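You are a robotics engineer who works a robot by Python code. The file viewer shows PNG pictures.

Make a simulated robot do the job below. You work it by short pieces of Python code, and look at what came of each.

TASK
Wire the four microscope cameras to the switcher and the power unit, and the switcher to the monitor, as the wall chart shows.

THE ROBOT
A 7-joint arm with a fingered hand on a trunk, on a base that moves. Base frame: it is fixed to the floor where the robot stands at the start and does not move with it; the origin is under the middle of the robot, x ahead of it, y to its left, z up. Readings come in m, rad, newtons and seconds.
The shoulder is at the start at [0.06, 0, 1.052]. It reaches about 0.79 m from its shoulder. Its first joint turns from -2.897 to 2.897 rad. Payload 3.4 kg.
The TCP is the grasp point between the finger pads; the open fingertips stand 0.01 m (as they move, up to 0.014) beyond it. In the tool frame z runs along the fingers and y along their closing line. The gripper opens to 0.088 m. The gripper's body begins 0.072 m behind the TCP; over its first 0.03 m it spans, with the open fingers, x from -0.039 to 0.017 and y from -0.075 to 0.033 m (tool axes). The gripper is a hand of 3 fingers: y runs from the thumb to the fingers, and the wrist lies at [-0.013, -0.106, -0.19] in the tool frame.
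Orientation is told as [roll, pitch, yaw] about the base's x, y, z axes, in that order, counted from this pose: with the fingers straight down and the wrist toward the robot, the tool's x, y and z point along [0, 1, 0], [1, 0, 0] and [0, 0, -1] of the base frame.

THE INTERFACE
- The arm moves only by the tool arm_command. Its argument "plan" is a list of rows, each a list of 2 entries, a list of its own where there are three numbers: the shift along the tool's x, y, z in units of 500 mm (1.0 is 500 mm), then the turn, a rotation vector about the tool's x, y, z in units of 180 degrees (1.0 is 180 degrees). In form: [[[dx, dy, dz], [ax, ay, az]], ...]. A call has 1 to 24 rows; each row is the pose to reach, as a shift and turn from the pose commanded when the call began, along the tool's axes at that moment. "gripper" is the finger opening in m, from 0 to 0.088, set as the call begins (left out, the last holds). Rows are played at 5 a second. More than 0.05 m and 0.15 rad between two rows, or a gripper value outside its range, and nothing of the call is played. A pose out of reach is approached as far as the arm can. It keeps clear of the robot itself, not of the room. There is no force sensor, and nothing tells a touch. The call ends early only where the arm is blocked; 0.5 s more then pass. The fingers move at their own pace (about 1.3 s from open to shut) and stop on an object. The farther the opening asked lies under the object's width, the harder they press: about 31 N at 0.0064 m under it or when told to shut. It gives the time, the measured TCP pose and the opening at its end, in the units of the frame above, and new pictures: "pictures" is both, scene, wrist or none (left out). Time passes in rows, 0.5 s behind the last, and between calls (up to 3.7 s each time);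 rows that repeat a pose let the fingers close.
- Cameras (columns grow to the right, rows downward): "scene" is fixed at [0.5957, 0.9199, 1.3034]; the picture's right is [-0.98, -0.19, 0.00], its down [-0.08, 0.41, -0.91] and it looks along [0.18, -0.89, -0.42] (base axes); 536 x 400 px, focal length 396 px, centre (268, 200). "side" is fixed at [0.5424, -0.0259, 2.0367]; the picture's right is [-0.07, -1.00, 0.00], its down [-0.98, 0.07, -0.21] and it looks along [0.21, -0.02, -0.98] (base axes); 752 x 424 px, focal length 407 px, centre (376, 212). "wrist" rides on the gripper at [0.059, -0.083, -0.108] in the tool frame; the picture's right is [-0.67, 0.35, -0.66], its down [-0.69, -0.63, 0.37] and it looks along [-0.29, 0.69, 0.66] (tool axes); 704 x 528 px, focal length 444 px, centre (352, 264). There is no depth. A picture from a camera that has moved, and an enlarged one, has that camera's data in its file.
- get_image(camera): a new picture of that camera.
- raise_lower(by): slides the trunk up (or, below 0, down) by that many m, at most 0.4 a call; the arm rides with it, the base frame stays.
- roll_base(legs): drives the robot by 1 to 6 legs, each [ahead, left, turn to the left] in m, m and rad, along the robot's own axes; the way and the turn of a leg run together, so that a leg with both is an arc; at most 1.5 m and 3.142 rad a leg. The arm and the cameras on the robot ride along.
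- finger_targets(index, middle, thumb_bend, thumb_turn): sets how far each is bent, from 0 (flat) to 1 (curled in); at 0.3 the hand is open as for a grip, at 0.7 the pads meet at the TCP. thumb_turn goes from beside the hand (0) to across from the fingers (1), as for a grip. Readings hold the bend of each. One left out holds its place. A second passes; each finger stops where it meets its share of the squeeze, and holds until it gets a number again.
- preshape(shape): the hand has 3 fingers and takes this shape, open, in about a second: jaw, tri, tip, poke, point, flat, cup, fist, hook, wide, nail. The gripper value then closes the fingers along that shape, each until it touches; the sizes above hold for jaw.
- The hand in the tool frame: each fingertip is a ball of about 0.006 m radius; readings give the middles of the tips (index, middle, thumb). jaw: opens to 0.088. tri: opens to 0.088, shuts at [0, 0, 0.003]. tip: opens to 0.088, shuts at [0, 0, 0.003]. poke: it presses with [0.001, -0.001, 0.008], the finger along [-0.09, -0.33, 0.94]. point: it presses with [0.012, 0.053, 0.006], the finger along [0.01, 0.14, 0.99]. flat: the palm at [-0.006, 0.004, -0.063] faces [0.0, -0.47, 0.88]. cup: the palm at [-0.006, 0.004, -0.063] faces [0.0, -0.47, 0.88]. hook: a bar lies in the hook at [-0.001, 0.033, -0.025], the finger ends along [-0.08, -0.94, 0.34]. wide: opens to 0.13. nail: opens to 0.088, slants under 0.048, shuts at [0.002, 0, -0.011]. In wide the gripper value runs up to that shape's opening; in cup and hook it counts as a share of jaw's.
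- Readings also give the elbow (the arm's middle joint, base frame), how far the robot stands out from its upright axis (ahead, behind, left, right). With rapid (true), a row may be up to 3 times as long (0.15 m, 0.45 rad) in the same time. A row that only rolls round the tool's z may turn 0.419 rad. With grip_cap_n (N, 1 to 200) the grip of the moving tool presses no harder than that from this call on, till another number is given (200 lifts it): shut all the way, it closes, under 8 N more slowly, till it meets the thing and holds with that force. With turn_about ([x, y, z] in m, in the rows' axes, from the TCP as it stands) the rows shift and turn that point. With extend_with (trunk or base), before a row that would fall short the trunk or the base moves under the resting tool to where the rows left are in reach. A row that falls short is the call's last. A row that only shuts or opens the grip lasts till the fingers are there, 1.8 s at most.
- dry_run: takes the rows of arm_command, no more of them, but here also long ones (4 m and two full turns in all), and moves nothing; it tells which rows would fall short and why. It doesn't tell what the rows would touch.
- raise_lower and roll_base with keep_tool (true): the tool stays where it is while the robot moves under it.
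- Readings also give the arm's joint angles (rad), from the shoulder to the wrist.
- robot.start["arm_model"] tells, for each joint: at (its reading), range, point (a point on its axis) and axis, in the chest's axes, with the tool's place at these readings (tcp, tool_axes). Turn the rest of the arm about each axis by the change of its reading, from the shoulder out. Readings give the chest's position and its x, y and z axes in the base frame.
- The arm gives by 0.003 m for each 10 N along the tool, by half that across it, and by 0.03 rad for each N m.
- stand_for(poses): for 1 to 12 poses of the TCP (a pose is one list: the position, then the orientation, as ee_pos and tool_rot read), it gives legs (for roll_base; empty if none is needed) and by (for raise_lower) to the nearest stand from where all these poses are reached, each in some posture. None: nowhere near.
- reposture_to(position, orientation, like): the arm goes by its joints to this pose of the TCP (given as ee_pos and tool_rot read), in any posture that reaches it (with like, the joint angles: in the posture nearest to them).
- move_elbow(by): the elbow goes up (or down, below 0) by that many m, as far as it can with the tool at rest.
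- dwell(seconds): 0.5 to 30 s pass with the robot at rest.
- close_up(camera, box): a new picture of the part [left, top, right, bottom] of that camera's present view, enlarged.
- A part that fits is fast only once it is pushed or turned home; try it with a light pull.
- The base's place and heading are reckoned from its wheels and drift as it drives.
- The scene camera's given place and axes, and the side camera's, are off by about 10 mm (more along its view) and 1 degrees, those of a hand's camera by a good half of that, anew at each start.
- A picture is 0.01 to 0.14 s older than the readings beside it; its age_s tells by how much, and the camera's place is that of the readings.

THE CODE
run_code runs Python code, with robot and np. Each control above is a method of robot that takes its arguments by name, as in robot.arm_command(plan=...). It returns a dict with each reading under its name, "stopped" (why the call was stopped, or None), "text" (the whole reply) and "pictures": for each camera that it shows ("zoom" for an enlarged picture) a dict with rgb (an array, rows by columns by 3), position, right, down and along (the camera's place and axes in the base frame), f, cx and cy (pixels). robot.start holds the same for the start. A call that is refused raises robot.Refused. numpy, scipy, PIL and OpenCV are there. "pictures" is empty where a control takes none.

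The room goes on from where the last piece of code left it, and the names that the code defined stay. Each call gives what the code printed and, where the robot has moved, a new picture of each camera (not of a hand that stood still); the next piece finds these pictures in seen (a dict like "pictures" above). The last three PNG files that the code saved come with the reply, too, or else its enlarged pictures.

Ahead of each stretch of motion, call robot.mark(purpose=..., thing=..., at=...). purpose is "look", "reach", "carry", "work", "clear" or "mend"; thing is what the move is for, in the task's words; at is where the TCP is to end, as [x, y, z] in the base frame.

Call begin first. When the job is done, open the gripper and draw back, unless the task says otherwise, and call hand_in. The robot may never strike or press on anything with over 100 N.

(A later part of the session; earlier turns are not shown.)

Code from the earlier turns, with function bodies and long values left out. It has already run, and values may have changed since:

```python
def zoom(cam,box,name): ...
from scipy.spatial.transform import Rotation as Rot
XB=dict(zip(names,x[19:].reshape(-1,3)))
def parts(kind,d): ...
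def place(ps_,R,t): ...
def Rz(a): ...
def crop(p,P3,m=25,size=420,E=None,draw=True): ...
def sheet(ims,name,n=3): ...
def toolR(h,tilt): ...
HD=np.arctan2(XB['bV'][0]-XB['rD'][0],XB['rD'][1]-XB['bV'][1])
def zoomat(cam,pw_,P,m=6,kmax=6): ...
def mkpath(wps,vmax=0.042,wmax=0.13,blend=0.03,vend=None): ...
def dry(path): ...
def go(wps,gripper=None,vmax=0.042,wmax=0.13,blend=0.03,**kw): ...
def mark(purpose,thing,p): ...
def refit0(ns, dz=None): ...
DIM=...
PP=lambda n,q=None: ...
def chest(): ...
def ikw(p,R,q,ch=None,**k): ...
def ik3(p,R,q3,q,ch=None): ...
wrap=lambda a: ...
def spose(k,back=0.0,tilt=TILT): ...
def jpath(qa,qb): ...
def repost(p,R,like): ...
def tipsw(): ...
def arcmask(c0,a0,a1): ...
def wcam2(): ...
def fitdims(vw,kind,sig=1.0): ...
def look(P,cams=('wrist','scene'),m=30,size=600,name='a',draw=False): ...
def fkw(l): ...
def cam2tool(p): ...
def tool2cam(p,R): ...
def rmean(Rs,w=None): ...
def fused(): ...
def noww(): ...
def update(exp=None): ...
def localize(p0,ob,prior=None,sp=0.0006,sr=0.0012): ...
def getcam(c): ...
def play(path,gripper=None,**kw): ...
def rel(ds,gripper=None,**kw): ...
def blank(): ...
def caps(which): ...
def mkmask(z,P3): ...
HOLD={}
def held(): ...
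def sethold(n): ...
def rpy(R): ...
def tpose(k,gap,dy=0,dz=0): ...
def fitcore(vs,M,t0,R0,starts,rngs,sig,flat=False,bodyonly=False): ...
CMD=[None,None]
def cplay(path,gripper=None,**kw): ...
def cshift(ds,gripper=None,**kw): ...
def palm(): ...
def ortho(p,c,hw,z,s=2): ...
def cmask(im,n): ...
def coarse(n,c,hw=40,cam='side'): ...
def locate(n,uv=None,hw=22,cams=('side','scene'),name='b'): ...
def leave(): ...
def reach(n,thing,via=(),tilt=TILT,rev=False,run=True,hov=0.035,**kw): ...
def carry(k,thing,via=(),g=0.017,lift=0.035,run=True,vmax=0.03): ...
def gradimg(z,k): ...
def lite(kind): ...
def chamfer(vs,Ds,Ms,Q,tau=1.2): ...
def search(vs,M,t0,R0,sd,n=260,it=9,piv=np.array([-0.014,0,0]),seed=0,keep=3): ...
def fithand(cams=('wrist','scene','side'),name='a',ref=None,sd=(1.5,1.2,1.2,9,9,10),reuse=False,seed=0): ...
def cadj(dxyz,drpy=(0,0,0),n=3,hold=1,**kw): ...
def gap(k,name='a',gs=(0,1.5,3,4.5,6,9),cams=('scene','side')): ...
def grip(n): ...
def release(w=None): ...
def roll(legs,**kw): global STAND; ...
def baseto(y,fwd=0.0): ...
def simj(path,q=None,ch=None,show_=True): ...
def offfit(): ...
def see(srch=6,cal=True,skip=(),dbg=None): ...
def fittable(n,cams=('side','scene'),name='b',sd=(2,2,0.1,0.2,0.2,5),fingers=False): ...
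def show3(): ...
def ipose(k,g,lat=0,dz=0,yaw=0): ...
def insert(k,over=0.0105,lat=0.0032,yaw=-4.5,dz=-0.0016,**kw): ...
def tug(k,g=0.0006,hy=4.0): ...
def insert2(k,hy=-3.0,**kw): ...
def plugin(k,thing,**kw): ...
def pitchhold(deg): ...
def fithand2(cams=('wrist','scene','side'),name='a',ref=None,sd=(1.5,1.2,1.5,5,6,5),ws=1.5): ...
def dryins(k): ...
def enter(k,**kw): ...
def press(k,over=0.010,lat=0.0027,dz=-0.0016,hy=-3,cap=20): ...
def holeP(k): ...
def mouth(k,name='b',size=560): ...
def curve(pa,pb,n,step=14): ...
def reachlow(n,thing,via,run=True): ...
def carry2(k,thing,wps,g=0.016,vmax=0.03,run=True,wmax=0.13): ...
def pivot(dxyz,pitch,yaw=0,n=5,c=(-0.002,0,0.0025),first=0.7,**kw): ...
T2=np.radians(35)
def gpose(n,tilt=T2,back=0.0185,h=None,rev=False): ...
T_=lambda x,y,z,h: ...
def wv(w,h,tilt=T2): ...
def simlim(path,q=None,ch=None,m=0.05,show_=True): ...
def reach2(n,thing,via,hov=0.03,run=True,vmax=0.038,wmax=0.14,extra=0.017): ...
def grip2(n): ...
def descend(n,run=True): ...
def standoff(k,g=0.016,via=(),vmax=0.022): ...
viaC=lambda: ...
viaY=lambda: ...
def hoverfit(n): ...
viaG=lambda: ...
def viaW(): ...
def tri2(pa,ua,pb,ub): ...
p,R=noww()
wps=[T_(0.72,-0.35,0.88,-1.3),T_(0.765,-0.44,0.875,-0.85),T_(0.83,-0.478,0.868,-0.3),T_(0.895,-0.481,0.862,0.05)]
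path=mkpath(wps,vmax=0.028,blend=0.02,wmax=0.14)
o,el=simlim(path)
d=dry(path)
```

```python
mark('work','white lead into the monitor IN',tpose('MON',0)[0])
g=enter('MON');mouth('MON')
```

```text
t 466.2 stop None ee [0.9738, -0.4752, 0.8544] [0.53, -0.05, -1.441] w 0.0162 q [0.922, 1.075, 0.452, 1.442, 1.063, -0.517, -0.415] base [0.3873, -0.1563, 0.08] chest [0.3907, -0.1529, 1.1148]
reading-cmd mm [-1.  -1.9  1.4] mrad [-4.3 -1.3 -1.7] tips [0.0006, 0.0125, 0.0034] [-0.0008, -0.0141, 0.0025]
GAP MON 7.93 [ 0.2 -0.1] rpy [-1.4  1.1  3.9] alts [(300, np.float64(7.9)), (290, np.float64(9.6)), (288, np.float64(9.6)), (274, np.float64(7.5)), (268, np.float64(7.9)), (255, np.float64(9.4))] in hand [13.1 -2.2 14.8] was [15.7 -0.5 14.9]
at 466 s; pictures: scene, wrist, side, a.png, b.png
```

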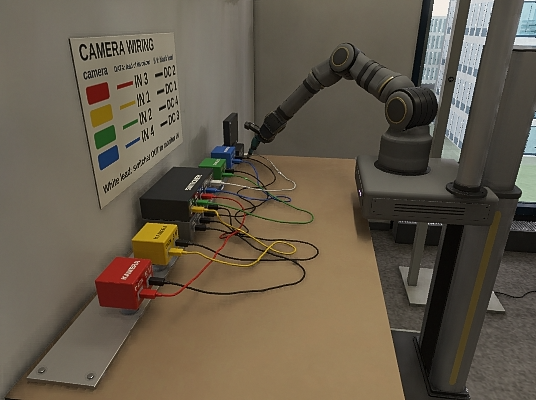

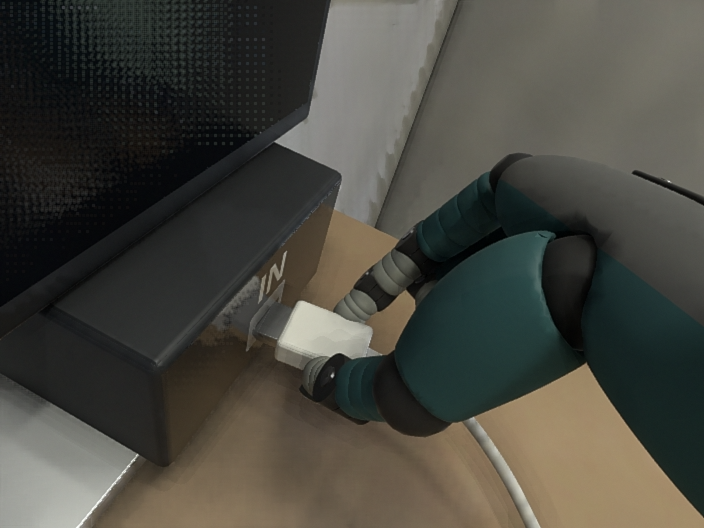

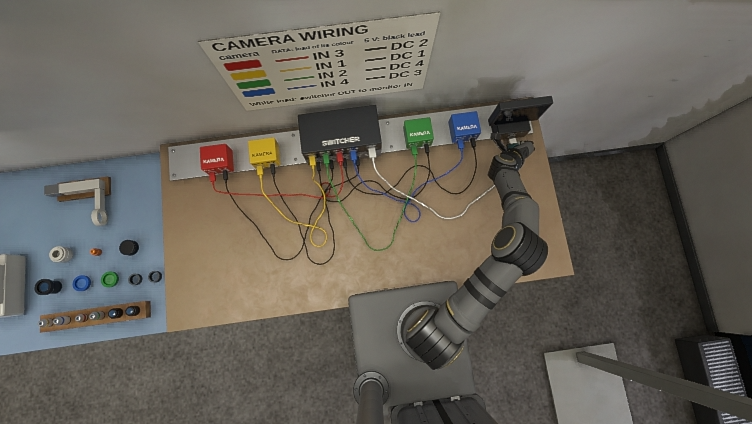

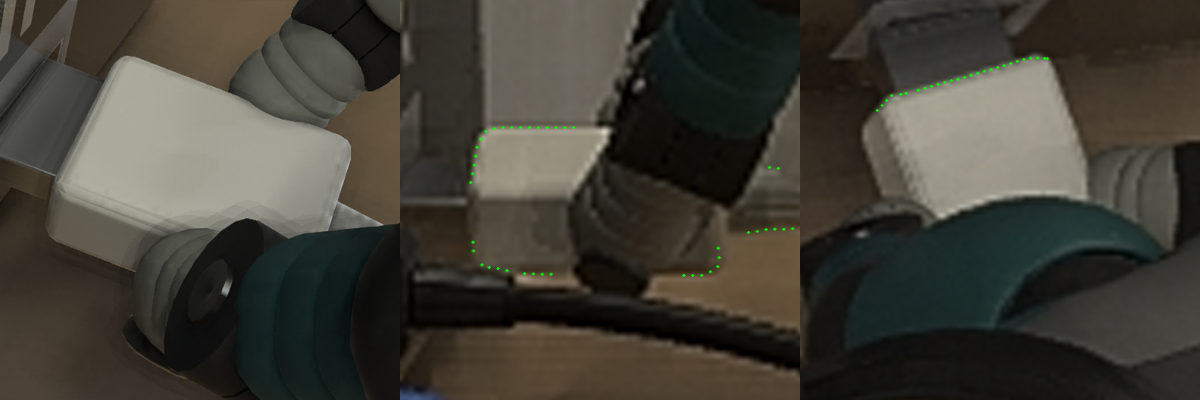

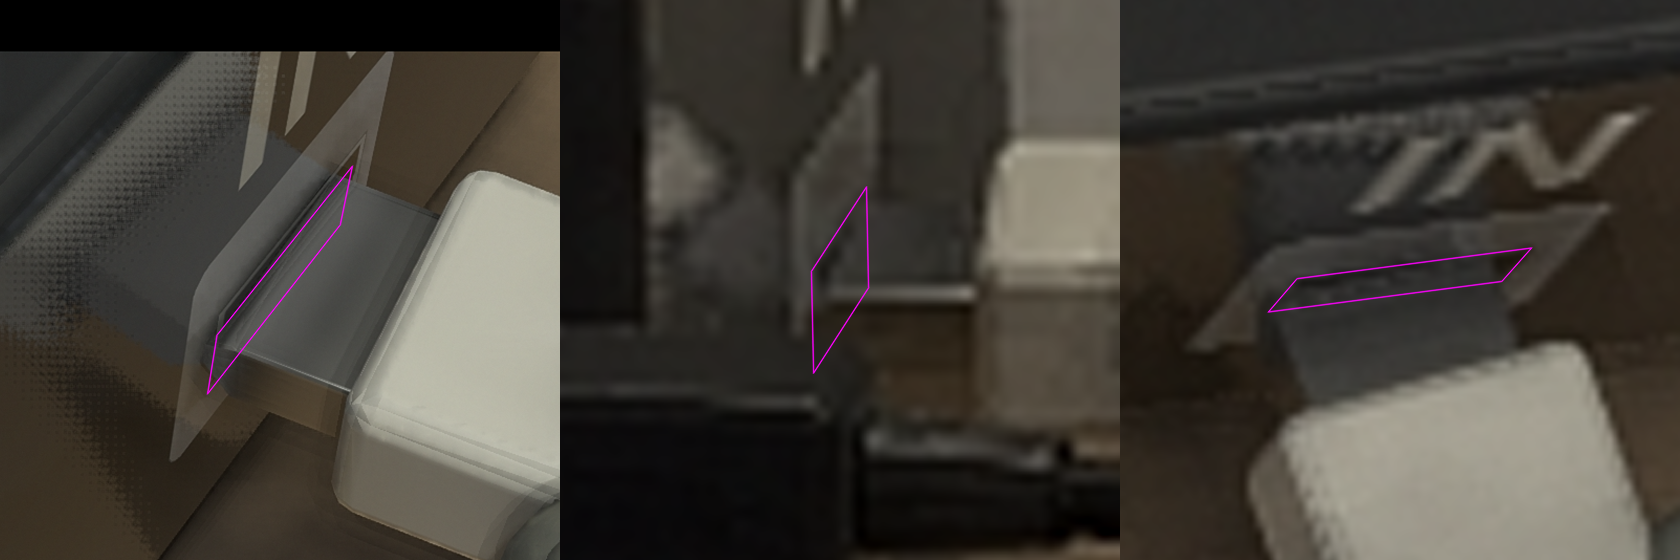

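```python
mark('mend','white lead into the monitor IN',tpose('MON',0.011)[0])
cplay([ipose('MON',0.0075,-0.0003),ipose('MON',0.0105,-0.0009)]);update();see();fithand2(ref='MON',sd=(1.5,1.5,1.5,5,6,8));mouth('MON')
```

```text
t 467.1 stop None ee [0.9704, -0.4745, 0.8551] [0.532, -0.051, -1.435] w 0.0164 q [0.934, 1.066, 0.454, 1.466, 1.035, -0.515, -0.389] base [0.3874, -0.1563, 0.08] chest [0.3912, -0.1527, 1.1148]
reading-cmd mm [ 0.9 -0.3  1.2] mrad [-4.4 -2.9  1.6] tips [-0.0002, 0.0123, 0.0024] [0.004, -0.0153, 0.0017]
MON!(0.4,-0.5|0.81,1.09)
scores [(465, [5.0, -3.0, -0.0]), (433, [2.0, -2.0, -1.0])]
fit dx [-0.5   1.38  2.61  7.29 -4.32  0.6 ] sd [0.14 0.34 0.46 1.12 0.49 0.51] med [('wrist', 163, 0.04)]
scores [827, 819, 811] hand shift [ 1.07 -0.72 -3.31] med [('wrist', 152, 0.03), ('scene', 39, 0.3), ('side', 59, 0.19)]
in hand [17.1 -1.5 11.8] plug rpy [ 7.  -3.3 -0.5]
front rel socket (in,left,up) mm [-9.   -0.79  1.22] tip [ 0.29 -0.88  1.75]
at 467 s; pictures: scene, wrist, side, a.png, b.png
```

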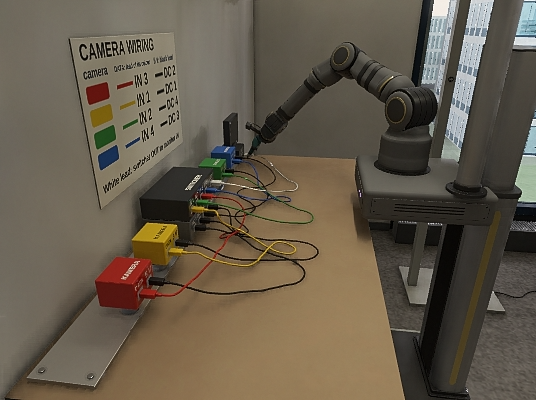

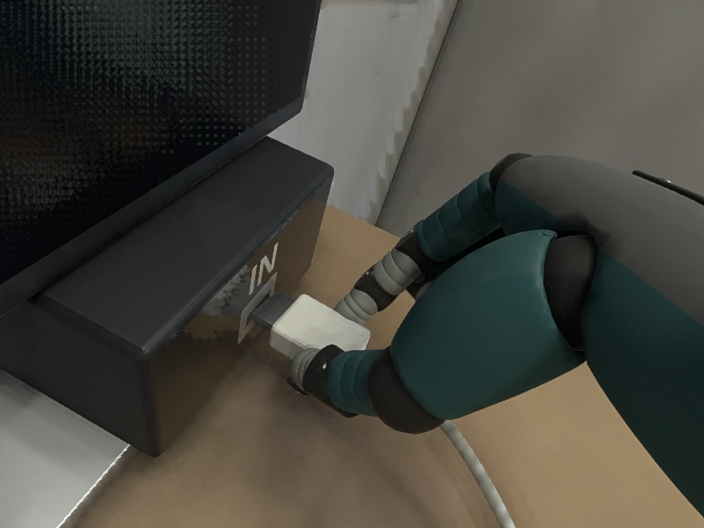

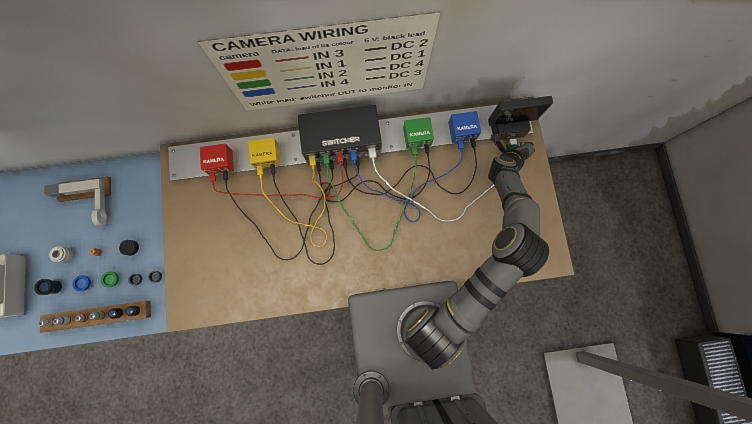

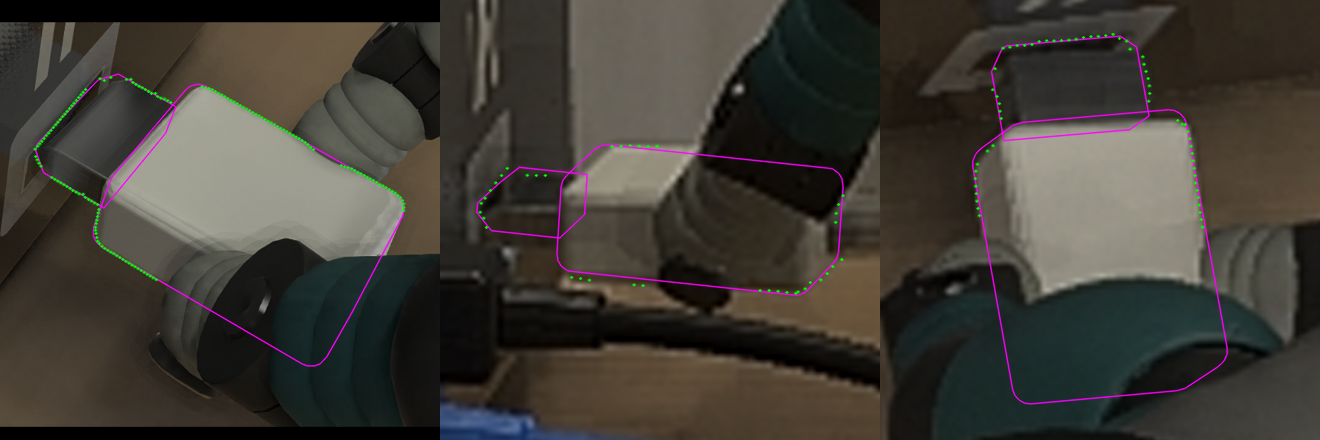

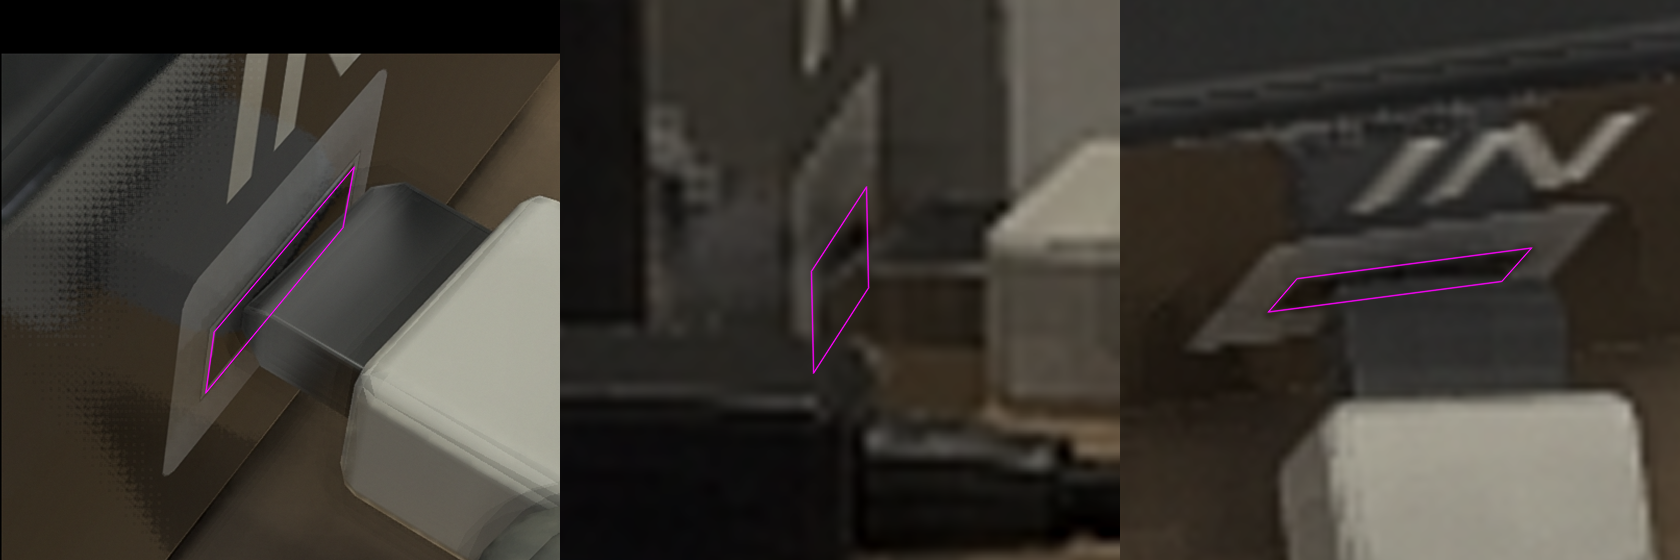

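```python
update();see(cal=False)
HOLD['t']=np.array([0.0165,0.0008,0.0145]);Rp=Rz(HD)@Rot.from_euler('xyz',[4.9,-6.1,-6.5],degrees=True).as_matrix();HOLD['R']=toolR(HD+0.003,T2).T@Rp
def showheld(k,name='a'):
    t,R=held();M=parts(HOLD['kind'],DIM[HOLD['kind']])[:2];P=place(M,R,t);ims=[]
    for c in('wrist','scene','side'):
        z=zoomat(c,getcam(c),np.concatenate(P),20 if c=='wrist' else 6);kk=z['f']/np.linalg.norm(t-z['position'])/1000;ims.append(crop(z,P,4*kk,440,np.zeros((0,6))))
    sheet(ims,name,3);print('plug rpy',rpy(R),'front',(Rz(-HD)@(t-XB[k])*1000).round(2),'tip',(Rz(-HD)@(t+R[:,0]*0.0093-XB[k])*1000).round(2))
showheld('MON');print(rpy(noww()[1]))
```

```text
MON!(0.4,-0.5|0.81,1.09)
plug rpy [ 1.5 -1.9 -3.3] front [-9.05 -2.43  2.02] tip [ 0.22 -2.97  2.33]
[176.7 -30.4   4.9]
at 467 s; pictures: a.png
```

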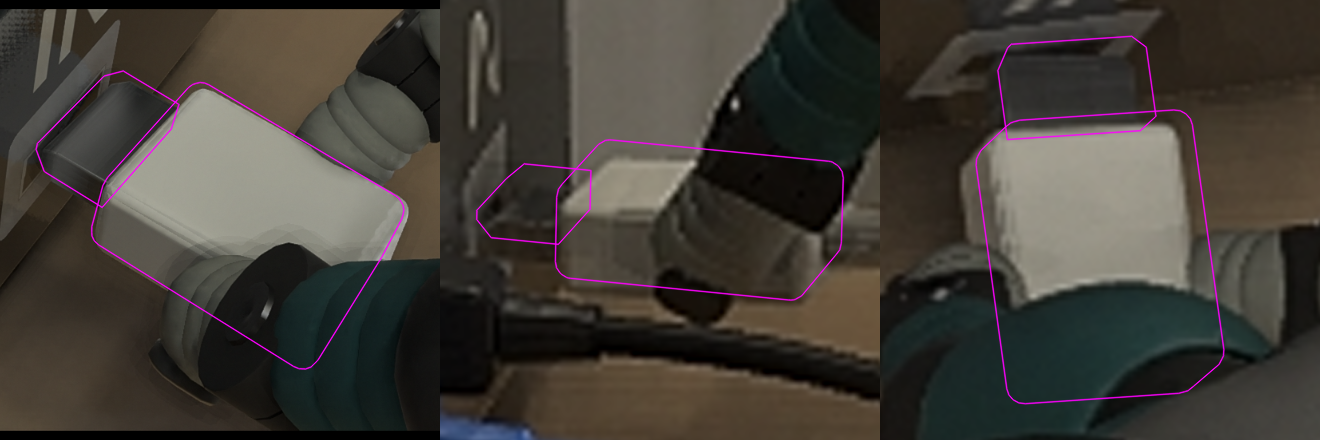

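```python
D0=DIM['hd'].copy()
def fitbody(k,**kw):
    d=D0.copy();d[4:10]=[0.3,3,2,0.1,0.1,0.1];DIM['hd']=d
    try: fithand2(ref=k,name='b',**kw)
    finally: DIM['hd']=D0.copy()
fitbody('MON',sd=(1,1,1,3,3,3));showheld('MON');mouth('MON') if False else None
```

```text
scores [(560, [0.0, 3.0, -1.0]), (556, [-1.0, 3.0, -1.0])]
fit dx [-0.57  0.38  0.2  -0.35  3.85 -1.58] sd [0.1  0.33 0.42 1.31 0.49 0.27] med [('wrist', 139, 0.03)]
scores [1010, 1009, 1009] hand shift [-0.35  0.87 -1.4 ] med [('wrist', 137, 0.01), ('scene', 44, 0.19), ('side', 46, 0.05)]
in hand [15.8  0.4 14.3] plug rpy [ 2.5  1.3 -4.7]
front rel socket (in,left,up) mm [-10.03  -1.19   0.39] tip [-0.77 -1.95  0.19]
plug rpy [ 2.5  1.3 -4.7] front [-10.03  -1.19   0.39] tip [-0.77 -1.95  0.19]
at 467 s; pictures: b.png, a.png
```

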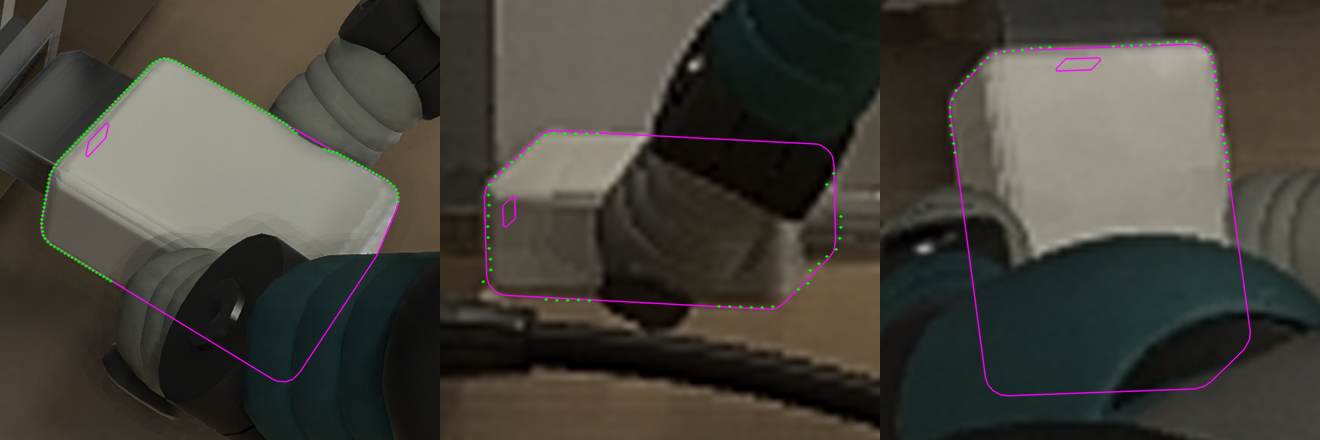

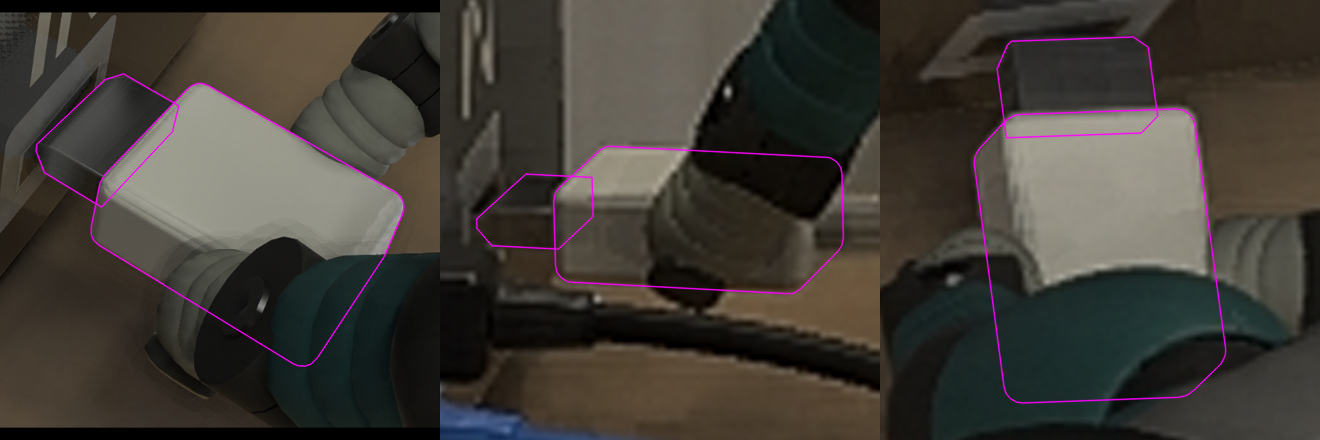

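```python
cadj([-0.2,1.9,-0.2],n=1,hold=0);update();fitbody('MON',sd=(1,1,1,3,3,4));mouth('MON')
```

```text
t 467.8 stop None ee [0.97, -0.4733, 0.8562] [0.532, -0.048, -1.438] w 0.0164 q [0.934, 1.059, 0.456, 1.475, 1.031, -0.518, -0.382] base [0.3874, -0.1563, 0.08] chest [0.3912, -0.1527, 1.1148]
reading-cmd mm [ 0.5 -1.1  2.7] mrad [-2.8 -4.  -0.1] tips [0.0001, 0.0135, 0.0024] [0.0016, -0.0143, 0.0029]
scores [(465, [-3.0, 0.0, 4.0]), (426, [-5.0, 0.0, 4.0])]
fit dx [-0.8   0.25 -0.25 -3.38  0.02  4.32] sd [0.14 0.43 0.59 3.15 0.51 0.45] med [('wrist', 148, 0.11)]
scores [994, 992, 991] hand shift [-0.31  0.78 -2.57] med [('wrist', 146, 0.03), ('scene', 41, 0.22), ('side', 49, 0.05)]
in hand [15.3 -1.  13.8] plug rpy [ 2.4 -0.3 -0.3]
front rel socket (in,left,up) mm [-11.43   1.23   0.75] tip [-2.13  1.19  0.8 ]
at 468 s; pictures: scene, wrist, side, b.png
```

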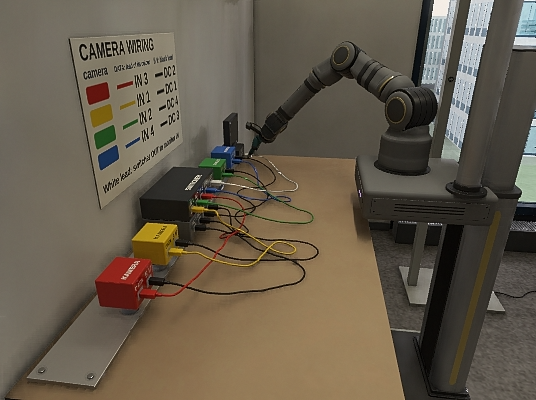

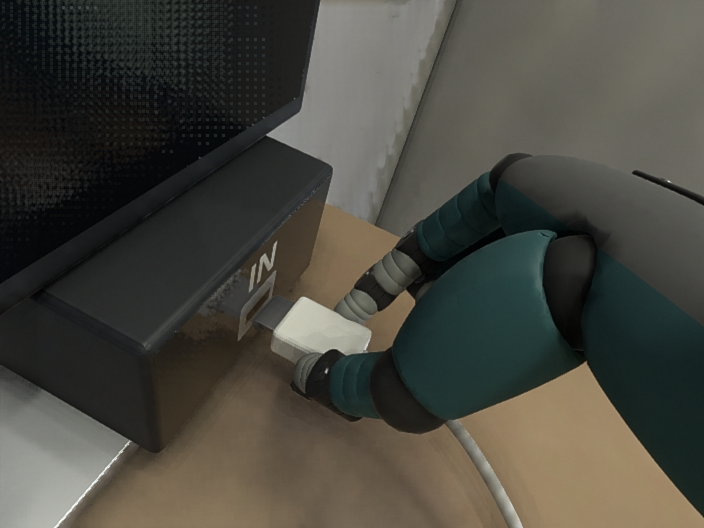

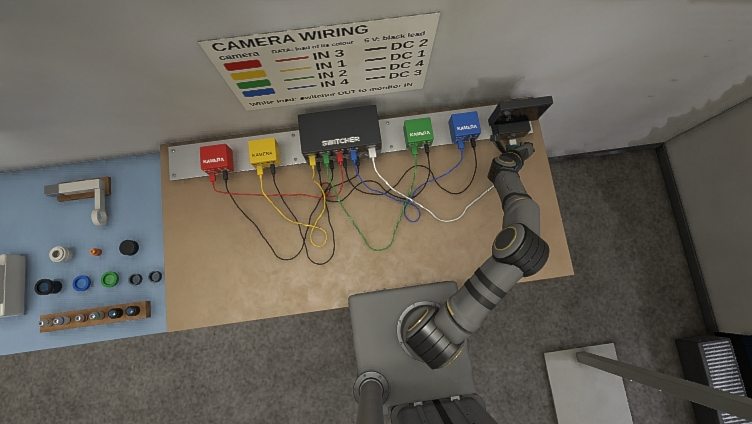

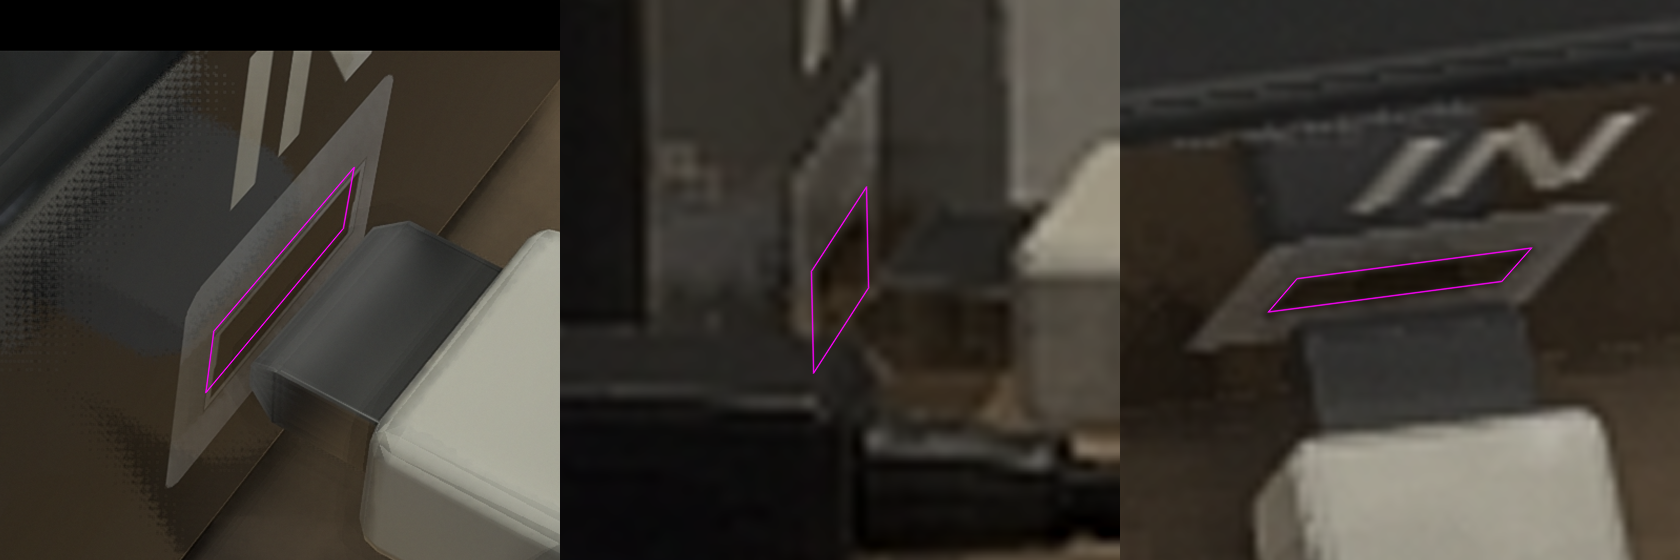

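```python
mark('work','white lead into the monitor IN',tpose('MON',0)[0])
CMD[0],CMD[1]=noww()
k='MON';cplay([ipose(k,0.0108,-0.0001),ipose(k,0.0092,-0.0001),ipose(k,0.0074,0,0,-0.5),ipose(k,0.0055,0.0006,-0.0003,-3),ipose(k,0.0035,0.0014,-0.0006,-6)],gripper=0.0,grip_cap_n=17);update()
fitbody('MON',sd=(2,1.5,1,3,3,6));mouth('MON')
```

```text
t 469.4 stop None ee [0.9759, -0.4705, 0.8539] [0.519, -0.085, -1.54] w 0.0173 q [0.864, 1.093, 0.445, 1.419, 1.129, -0.642, -0.394] base [0.3873, -0.1563, 0.08] chest [0.3907, -0.1527, 1.1148]
reading-cmd mm [-1.2 -0.2  1.1] mrad [ 4.6  4.9 -3.3] tips [0.0001, 0.0135, 0.0024] [0.0004, -0.0146, 0.0019]
scores [(635, [-2.0, -0.0, 4.0]), (608, [-1.0, -0.0, 4.0])]
fit dx [-1.14 -0.7   0.01 -3.5  -0.41  3.38] sd [0.06 0.28 0.34 1.04 0.48 0.39] med [('wrist', 156, 0.03)]
scores [1045, 1045, 1043] hand shift [-0.95  0.12 -0.43] med [('wrist', 157, 0.02), ('scene', 35, 0.19), ('side', 45, 0.04)]
in hand [14.5 -1.4 13. ] plug rpy [-2.6  0.3 -2.4]
front rel socket (in,left,up) mm [-6.91  0.12  0.27] tip [ 2.38 -0.27  0.22]
at 469 s; pictures: scene, wrist, side, b.png
```

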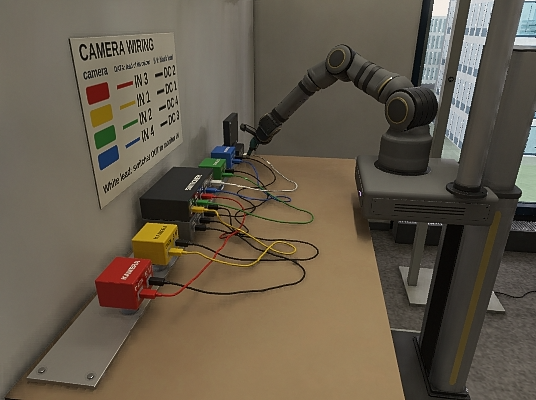

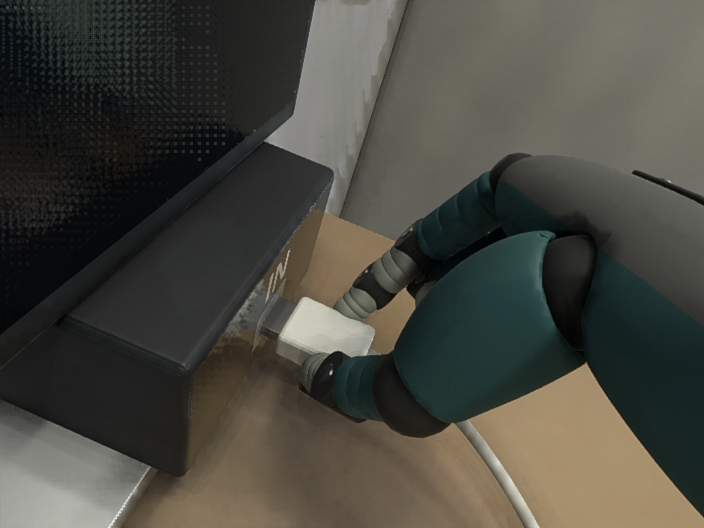

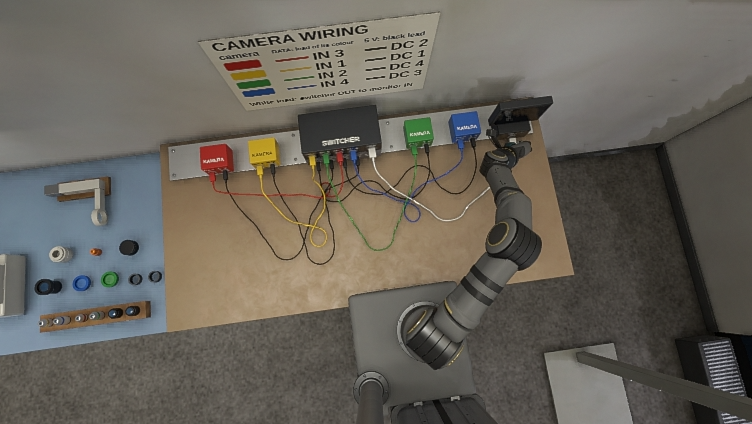

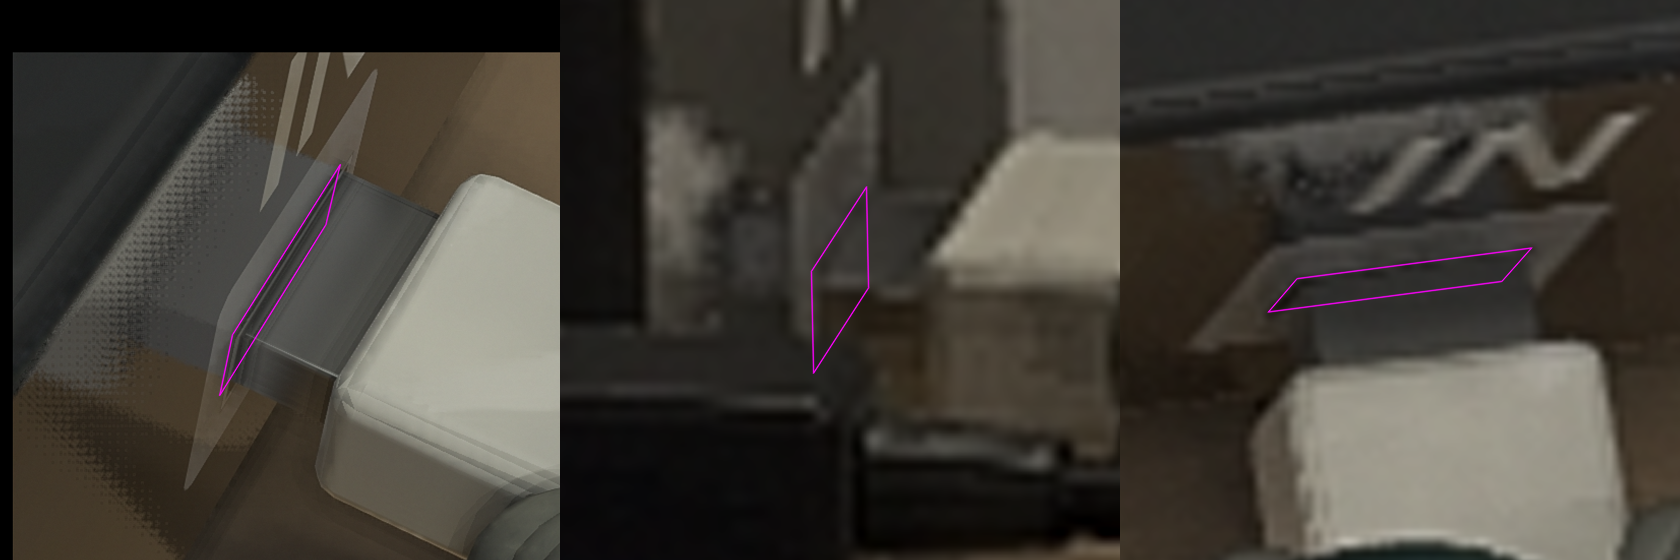

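```python
cadj([13.5,1.0,-1.0],(0,0,-2),n=5,hold=1,gripper=0.0,grip_cap_n=21);update();g=gap('MON');zoom('wrist',[250,280,360,380],'c')
```

```text
t 470.8 stop None ee [0.9867, -0.4703, 0.854] [0.524, -0.085, -1.577] w 0.0152 q [0.827, 1.133, 0.45, 1.342, 1.199, -0.679, -0.44] base [0.3874, -0.1563, 0.08] chest [0.3898, -0.1527, 1.1154]
reading-cmd mm [-3.5 -1.2  2.4] mrad [ 4.   1.7 -5. ] tips [0.0009, 0.0103, 0.0024] [-0.0003, -0.0099, 0.0008]
GAP MON 0.22 [-0.2 -0.6] rpy [-3.2 -0.6 -2.2] alts [(372, np.float64(0.2)), (367, np.float64(0.3)), (366, np.float64(0.3)), (321, np.float64(0.4)), (309, np.float64(0.4)), (262, np.float64(0.7))] in hand [ 8.9 -1.6 11.6] was [14.5 -1.4 13. ]
at 471 s; pictures: scene, wrist, side, a.png, c.png
```

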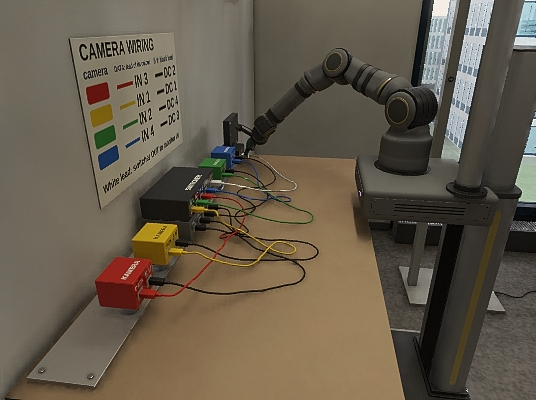

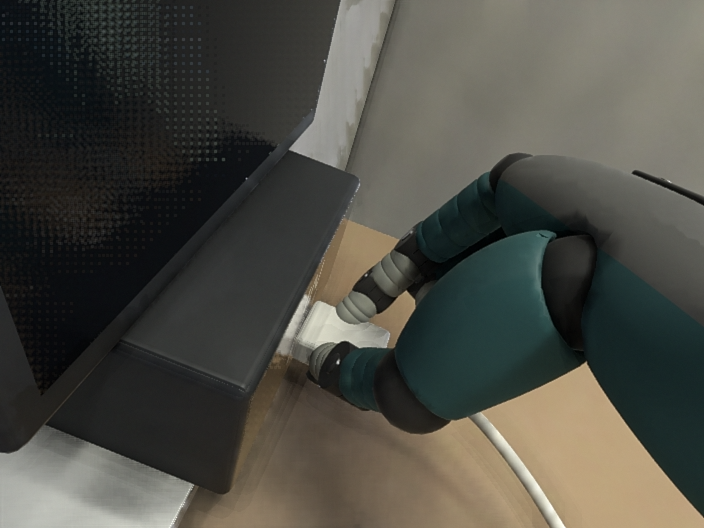

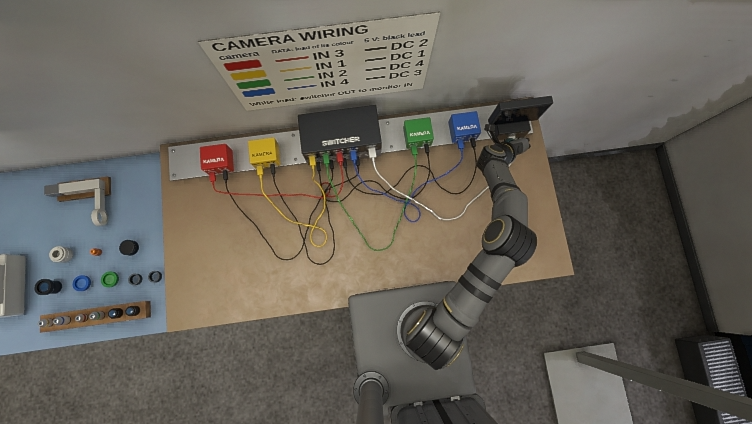

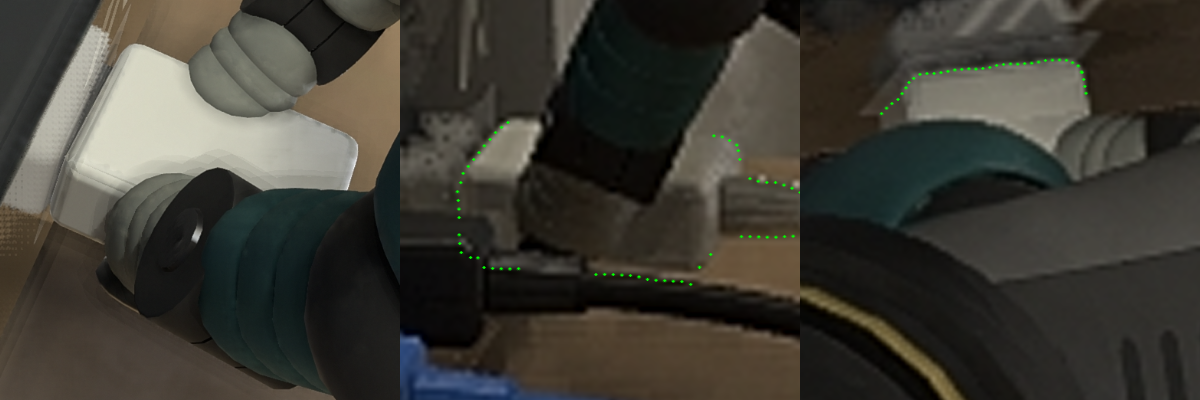

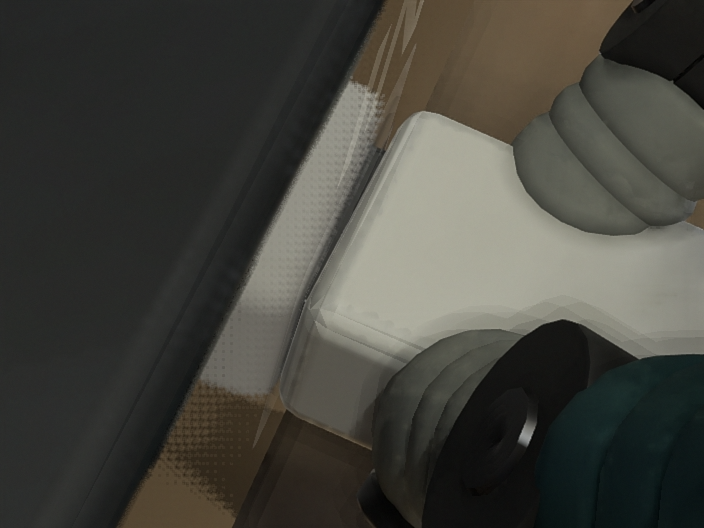

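```python
cadj([0.8,-1.0,-0.3],(0,0,1),n=1,hold=0)
cadj([-8.0,-1.0,0.8],(0,0,4),n=3,hold=0);update();g=gap('MON',gs=(0,1.5,3));zoom('wrist',[250,280,360,380],'c')
```

```text
t 471.6 stop None ee [0.9871, -0.4707, 0.8537] [0.518, -0.089, -1.561] w 0.0144 q [0.829, 1.134, 0.449, 1.34, 1.192, -0.667, -0.449] base [0.3873, -0.1563, 0.08] chest [0.3895, -0.1525, 1.1154]
reading-cmd mm [-3.8 -0.5  2.4] mrad [ 1.3  6.2 -6.5] tips [0.0009, 0.0103, 0.0024] [-0.0003, -0.0099, 0.0008]
t 472.8 stop None ee [0.9841, -0.4722, 0.8518] [0.522, -0.091, -1.482] w 0.0137 q [0.86, 1.107, 0.436, 1.395, 1.096, -0.593, -0.41] base [0.3875, -0.1563, 0.08] chest [0.3915, -0.1529, 1.1151]
reading-cmd mm [ 1.  -0.2  0.5] mrad [-0.6  3.5  2.8] tips [0.0013, 0.0089, 0.0018] [0.003, -0.0115, 0.0006]
GAP MON 0.12 [ 0. -0.] rpy [ 2.2 -0.3 -0.7] alts [(364, np.float64(0.1)), (352, np.float64(0.3)), (338, np.float64(-0.1)), (325, np.float64(0.3)), (323, np.float64(0.3)), (302, np.float64(0.1))] in hand [12.3 -1.6 11.3] was [14.5 -1.4 13. ]
at 473 s; pictures: scene, wrist, side, a.png, c.png
```

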